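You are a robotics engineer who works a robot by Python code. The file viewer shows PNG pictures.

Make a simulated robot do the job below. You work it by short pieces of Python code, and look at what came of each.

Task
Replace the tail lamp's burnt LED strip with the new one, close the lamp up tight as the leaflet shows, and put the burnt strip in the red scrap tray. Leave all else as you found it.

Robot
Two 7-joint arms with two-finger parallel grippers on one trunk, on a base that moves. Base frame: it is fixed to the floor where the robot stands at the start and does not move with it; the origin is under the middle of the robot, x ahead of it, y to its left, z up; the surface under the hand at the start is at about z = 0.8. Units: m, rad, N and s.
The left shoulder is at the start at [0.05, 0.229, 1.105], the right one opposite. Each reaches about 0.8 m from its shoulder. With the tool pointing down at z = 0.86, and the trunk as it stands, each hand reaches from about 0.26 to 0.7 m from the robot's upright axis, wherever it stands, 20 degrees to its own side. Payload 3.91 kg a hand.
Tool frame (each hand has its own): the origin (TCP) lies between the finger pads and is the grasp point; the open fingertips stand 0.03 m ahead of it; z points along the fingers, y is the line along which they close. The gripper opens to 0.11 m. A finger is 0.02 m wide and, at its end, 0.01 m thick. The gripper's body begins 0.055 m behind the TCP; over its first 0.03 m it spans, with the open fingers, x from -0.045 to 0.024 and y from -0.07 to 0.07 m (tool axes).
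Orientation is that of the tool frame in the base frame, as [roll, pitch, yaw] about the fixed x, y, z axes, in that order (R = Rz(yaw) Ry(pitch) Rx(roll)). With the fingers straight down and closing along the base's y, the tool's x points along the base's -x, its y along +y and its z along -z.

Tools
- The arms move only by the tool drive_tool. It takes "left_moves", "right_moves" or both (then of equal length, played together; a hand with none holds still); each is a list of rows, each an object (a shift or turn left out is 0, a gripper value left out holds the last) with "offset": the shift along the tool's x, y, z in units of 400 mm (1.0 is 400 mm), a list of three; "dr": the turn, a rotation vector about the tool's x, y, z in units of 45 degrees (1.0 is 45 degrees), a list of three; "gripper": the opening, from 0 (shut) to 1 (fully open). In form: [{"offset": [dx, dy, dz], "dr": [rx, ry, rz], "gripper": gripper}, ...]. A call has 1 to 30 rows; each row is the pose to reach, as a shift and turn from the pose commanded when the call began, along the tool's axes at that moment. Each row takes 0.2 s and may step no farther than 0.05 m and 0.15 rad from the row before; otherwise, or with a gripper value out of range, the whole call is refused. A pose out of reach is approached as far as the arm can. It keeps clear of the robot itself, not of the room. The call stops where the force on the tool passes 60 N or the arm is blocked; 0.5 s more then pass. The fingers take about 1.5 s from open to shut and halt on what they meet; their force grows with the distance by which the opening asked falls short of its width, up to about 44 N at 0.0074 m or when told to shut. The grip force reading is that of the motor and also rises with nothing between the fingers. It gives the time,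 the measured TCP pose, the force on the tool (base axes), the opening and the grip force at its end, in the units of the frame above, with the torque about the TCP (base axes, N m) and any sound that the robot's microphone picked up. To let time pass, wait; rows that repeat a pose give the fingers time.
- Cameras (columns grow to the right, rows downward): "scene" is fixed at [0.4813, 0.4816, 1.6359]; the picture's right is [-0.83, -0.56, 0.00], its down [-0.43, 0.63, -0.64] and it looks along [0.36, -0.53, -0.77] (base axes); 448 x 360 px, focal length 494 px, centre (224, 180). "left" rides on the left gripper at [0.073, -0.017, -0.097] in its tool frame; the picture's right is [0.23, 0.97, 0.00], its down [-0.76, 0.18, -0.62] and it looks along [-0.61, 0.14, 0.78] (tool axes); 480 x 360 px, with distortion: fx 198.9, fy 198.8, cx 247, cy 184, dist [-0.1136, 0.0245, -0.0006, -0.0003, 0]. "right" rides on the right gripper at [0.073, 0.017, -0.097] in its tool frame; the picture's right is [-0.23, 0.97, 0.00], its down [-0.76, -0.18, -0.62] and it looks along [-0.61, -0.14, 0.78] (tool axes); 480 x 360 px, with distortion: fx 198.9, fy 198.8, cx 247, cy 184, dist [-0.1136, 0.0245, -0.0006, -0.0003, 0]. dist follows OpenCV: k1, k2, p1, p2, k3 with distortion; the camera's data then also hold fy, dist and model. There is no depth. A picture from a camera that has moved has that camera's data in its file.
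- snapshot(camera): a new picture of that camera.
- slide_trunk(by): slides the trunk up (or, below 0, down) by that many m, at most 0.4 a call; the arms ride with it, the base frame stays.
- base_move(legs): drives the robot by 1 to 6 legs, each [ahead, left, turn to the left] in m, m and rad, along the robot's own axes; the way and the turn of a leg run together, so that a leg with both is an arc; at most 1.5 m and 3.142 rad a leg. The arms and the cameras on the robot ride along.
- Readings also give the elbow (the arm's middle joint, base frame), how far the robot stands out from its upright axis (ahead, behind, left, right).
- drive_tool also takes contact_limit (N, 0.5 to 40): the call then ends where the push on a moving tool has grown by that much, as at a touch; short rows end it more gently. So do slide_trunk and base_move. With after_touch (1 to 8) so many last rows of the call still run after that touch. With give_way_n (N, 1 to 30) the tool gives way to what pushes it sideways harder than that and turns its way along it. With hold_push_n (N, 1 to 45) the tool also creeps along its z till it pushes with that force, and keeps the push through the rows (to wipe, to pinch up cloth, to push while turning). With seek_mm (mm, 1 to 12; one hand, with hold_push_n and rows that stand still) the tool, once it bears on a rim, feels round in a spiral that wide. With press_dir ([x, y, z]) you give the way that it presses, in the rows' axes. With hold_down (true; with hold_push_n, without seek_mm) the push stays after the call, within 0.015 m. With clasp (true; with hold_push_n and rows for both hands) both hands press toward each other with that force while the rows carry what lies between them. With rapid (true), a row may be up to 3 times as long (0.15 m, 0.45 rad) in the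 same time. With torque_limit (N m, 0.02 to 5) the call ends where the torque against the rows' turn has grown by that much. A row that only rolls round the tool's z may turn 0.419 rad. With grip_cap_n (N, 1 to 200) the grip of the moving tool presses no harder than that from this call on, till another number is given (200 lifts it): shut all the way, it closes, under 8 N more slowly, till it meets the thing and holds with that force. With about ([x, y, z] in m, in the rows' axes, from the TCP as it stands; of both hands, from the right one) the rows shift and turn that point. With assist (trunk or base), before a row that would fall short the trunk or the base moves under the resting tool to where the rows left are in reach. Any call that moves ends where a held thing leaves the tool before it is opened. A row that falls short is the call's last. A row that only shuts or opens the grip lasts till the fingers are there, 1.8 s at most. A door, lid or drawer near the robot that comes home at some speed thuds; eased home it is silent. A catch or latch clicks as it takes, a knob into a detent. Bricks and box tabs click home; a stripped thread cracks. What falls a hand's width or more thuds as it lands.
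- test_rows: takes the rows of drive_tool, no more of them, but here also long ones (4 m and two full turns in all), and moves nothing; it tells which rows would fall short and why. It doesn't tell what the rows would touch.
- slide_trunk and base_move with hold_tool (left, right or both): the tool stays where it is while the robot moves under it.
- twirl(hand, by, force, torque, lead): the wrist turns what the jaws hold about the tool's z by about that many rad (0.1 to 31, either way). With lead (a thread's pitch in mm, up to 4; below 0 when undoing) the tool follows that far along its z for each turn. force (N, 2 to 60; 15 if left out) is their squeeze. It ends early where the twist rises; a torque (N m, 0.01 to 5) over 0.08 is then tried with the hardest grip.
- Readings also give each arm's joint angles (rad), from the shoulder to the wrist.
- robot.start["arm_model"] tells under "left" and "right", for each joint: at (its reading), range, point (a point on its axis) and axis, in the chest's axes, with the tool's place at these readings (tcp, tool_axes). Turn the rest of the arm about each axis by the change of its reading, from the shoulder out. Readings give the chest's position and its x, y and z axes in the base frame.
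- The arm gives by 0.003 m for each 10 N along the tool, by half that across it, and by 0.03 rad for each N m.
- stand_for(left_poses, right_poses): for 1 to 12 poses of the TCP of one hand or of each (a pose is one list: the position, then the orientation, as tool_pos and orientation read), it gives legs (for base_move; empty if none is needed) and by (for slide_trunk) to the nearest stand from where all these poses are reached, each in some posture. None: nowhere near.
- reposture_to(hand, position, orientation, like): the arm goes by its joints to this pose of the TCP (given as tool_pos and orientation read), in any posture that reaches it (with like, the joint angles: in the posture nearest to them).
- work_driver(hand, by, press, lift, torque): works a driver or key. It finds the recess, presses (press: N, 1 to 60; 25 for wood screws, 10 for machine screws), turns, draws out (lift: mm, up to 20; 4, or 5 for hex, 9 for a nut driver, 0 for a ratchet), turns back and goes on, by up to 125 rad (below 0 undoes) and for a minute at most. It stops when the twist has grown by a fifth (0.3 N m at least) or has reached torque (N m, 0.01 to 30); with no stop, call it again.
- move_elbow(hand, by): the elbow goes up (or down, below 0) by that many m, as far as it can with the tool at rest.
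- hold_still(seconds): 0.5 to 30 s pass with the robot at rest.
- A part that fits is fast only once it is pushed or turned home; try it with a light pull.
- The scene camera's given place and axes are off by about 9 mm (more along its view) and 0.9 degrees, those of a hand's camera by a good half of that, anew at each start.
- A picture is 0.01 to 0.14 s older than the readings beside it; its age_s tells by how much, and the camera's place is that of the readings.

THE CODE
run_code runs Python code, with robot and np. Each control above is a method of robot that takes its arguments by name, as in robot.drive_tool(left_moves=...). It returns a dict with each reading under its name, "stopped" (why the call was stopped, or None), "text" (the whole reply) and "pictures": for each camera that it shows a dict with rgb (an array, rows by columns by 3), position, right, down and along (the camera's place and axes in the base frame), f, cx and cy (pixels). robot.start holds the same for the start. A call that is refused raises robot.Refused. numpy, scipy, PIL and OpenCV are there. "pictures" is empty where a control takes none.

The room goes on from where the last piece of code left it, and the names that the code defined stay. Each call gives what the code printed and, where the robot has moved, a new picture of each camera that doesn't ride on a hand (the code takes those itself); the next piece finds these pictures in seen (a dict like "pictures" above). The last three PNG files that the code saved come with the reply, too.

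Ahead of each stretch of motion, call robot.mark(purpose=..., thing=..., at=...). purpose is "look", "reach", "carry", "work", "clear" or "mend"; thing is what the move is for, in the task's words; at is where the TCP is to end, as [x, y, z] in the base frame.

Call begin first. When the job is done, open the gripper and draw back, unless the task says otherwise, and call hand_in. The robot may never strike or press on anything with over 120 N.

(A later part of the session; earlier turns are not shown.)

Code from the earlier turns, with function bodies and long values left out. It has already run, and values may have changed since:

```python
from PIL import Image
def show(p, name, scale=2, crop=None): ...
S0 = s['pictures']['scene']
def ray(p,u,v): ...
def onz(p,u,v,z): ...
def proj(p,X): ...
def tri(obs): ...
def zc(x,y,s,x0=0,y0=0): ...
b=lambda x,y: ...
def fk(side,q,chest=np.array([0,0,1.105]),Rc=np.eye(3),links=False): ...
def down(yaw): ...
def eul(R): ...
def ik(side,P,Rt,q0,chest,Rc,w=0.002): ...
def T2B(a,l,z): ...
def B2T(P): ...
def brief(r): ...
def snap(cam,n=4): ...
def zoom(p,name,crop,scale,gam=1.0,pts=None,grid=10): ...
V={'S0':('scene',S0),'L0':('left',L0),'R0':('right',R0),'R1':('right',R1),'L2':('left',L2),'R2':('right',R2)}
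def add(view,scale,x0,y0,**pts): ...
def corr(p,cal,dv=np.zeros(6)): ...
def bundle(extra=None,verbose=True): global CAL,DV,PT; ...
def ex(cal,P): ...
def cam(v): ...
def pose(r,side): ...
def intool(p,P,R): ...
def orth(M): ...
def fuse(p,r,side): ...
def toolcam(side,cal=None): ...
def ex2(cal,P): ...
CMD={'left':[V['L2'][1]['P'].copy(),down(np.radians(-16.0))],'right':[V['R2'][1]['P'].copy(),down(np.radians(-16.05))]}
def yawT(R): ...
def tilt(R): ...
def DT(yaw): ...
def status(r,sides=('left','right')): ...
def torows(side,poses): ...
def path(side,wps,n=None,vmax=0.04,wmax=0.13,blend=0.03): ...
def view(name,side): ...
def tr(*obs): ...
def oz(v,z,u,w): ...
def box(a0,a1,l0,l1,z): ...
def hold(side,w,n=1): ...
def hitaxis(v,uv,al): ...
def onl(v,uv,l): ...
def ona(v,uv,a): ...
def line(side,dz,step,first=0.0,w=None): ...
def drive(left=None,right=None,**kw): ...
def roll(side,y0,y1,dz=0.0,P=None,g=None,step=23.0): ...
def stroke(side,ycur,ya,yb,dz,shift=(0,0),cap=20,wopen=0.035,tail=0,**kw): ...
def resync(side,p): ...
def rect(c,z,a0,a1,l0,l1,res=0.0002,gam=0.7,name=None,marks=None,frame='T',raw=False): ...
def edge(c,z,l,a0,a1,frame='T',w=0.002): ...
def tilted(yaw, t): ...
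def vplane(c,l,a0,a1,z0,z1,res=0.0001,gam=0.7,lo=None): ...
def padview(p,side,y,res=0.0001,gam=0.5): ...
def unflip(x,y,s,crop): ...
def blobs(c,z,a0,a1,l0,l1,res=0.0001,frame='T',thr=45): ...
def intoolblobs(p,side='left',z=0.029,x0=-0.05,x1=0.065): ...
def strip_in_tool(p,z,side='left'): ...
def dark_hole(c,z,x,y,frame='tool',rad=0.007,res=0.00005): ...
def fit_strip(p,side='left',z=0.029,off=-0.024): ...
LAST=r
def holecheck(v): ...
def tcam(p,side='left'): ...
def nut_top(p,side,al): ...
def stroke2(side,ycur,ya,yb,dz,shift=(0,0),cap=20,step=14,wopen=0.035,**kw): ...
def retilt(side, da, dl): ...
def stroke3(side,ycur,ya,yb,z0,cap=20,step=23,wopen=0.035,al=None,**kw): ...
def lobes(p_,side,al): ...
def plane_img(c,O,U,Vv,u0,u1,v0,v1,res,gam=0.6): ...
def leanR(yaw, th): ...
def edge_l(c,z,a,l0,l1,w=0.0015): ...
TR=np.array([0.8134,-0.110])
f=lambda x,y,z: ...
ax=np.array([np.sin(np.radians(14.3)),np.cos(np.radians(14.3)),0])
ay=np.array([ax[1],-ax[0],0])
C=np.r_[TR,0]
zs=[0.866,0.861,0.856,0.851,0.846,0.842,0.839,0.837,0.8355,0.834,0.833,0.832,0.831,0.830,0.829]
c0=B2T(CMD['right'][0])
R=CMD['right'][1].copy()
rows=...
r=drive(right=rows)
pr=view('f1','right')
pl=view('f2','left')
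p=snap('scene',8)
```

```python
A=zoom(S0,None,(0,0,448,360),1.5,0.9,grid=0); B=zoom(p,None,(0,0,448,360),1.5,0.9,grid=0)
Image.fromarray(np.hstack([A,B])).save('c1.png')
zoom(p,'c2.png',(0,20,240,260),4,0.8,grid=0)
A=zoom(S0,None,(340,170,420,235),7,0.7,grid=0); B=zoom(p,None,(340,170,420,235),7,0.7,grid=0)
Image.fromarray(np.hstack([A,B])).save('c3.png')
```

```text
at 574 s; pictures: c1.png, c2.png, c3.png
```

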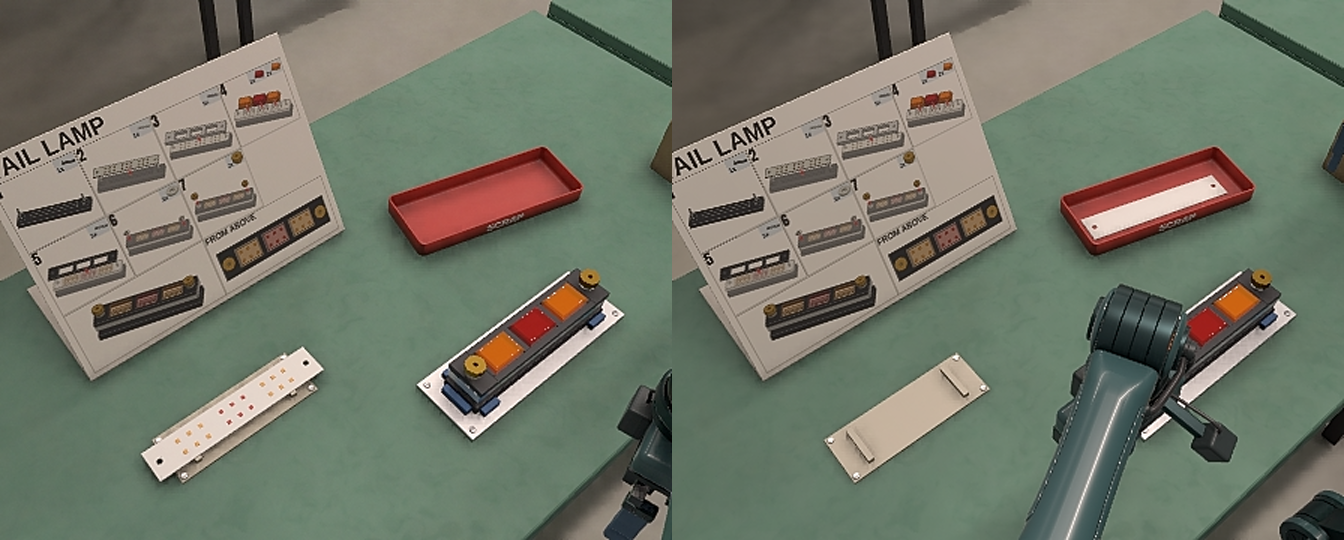

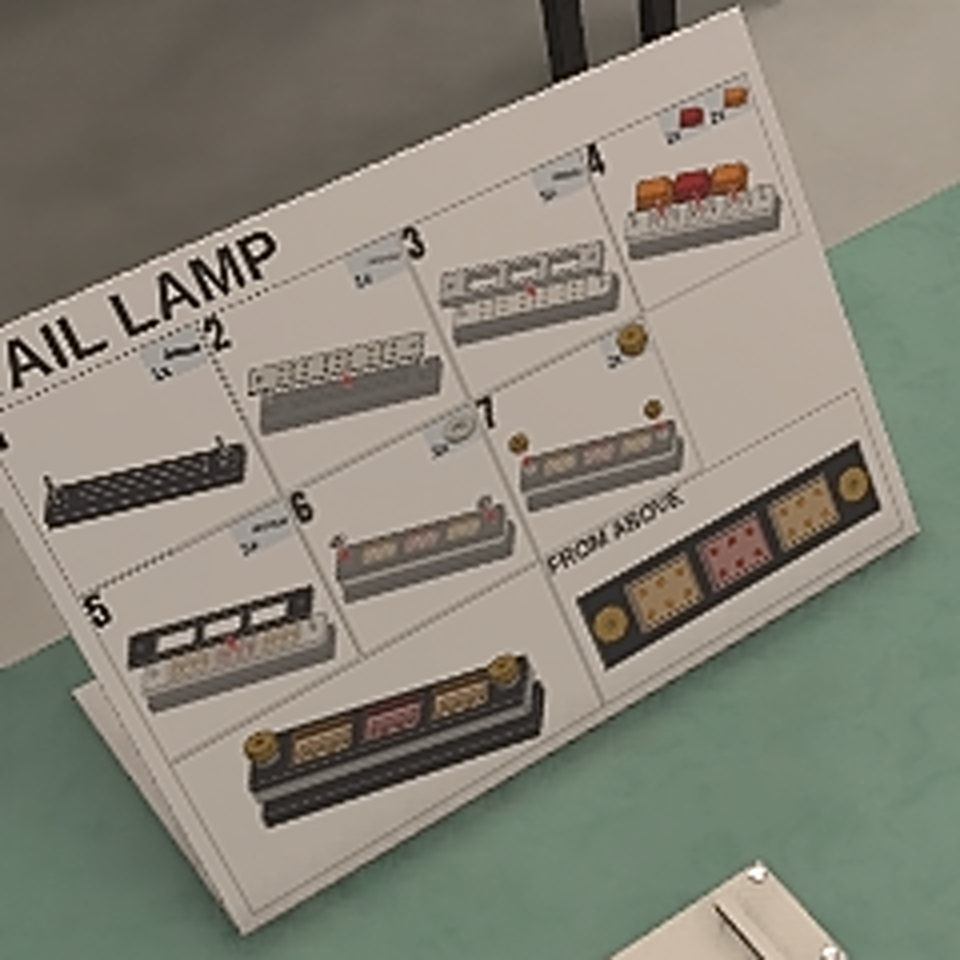

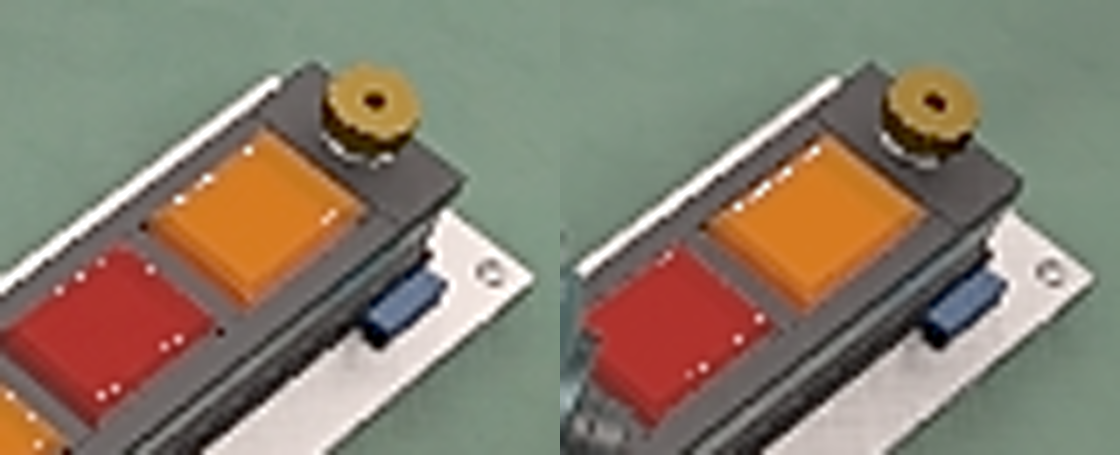

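```python
A=zoom(S0,None,(410,70,448,135),10,0.7,grid=0); 
pr_=V['f1'][1]; w=LAST['right_width']
pts=proj(cam('S_b'),np.array([pr_['P']+pr_['R']@np.array([0,s*w/2,z]) for s in (1,-1) for z in (0.03,0,-0.03)]))
print(pts.round(0))
B=zoom(p,None,(410,70,448,135),10,0.7,grid=0,pts=pts)
Image.fromarray(np.hstack([A,B])).save('c1.png')
print(oz('f1',0.80,233,184),oz('f1',0.80,299,195))
```

```text
[[444. 112.]
 [449. 100.]
 [455.  88.]
 [489. 127.]
 [496. 116.]
 [503. 103.]]
[ 0.5739 -0.3794  0.8   ] [ 0.7071 -0.3899  0.8   ]
at 574 s; pictures: c1.png
```

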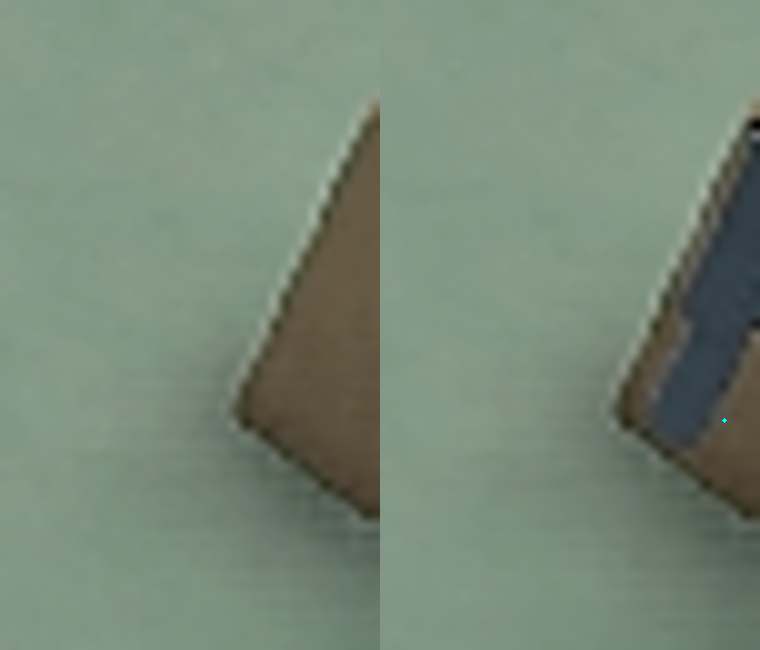

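Request:
hand_in()

```text
Handed in.
```

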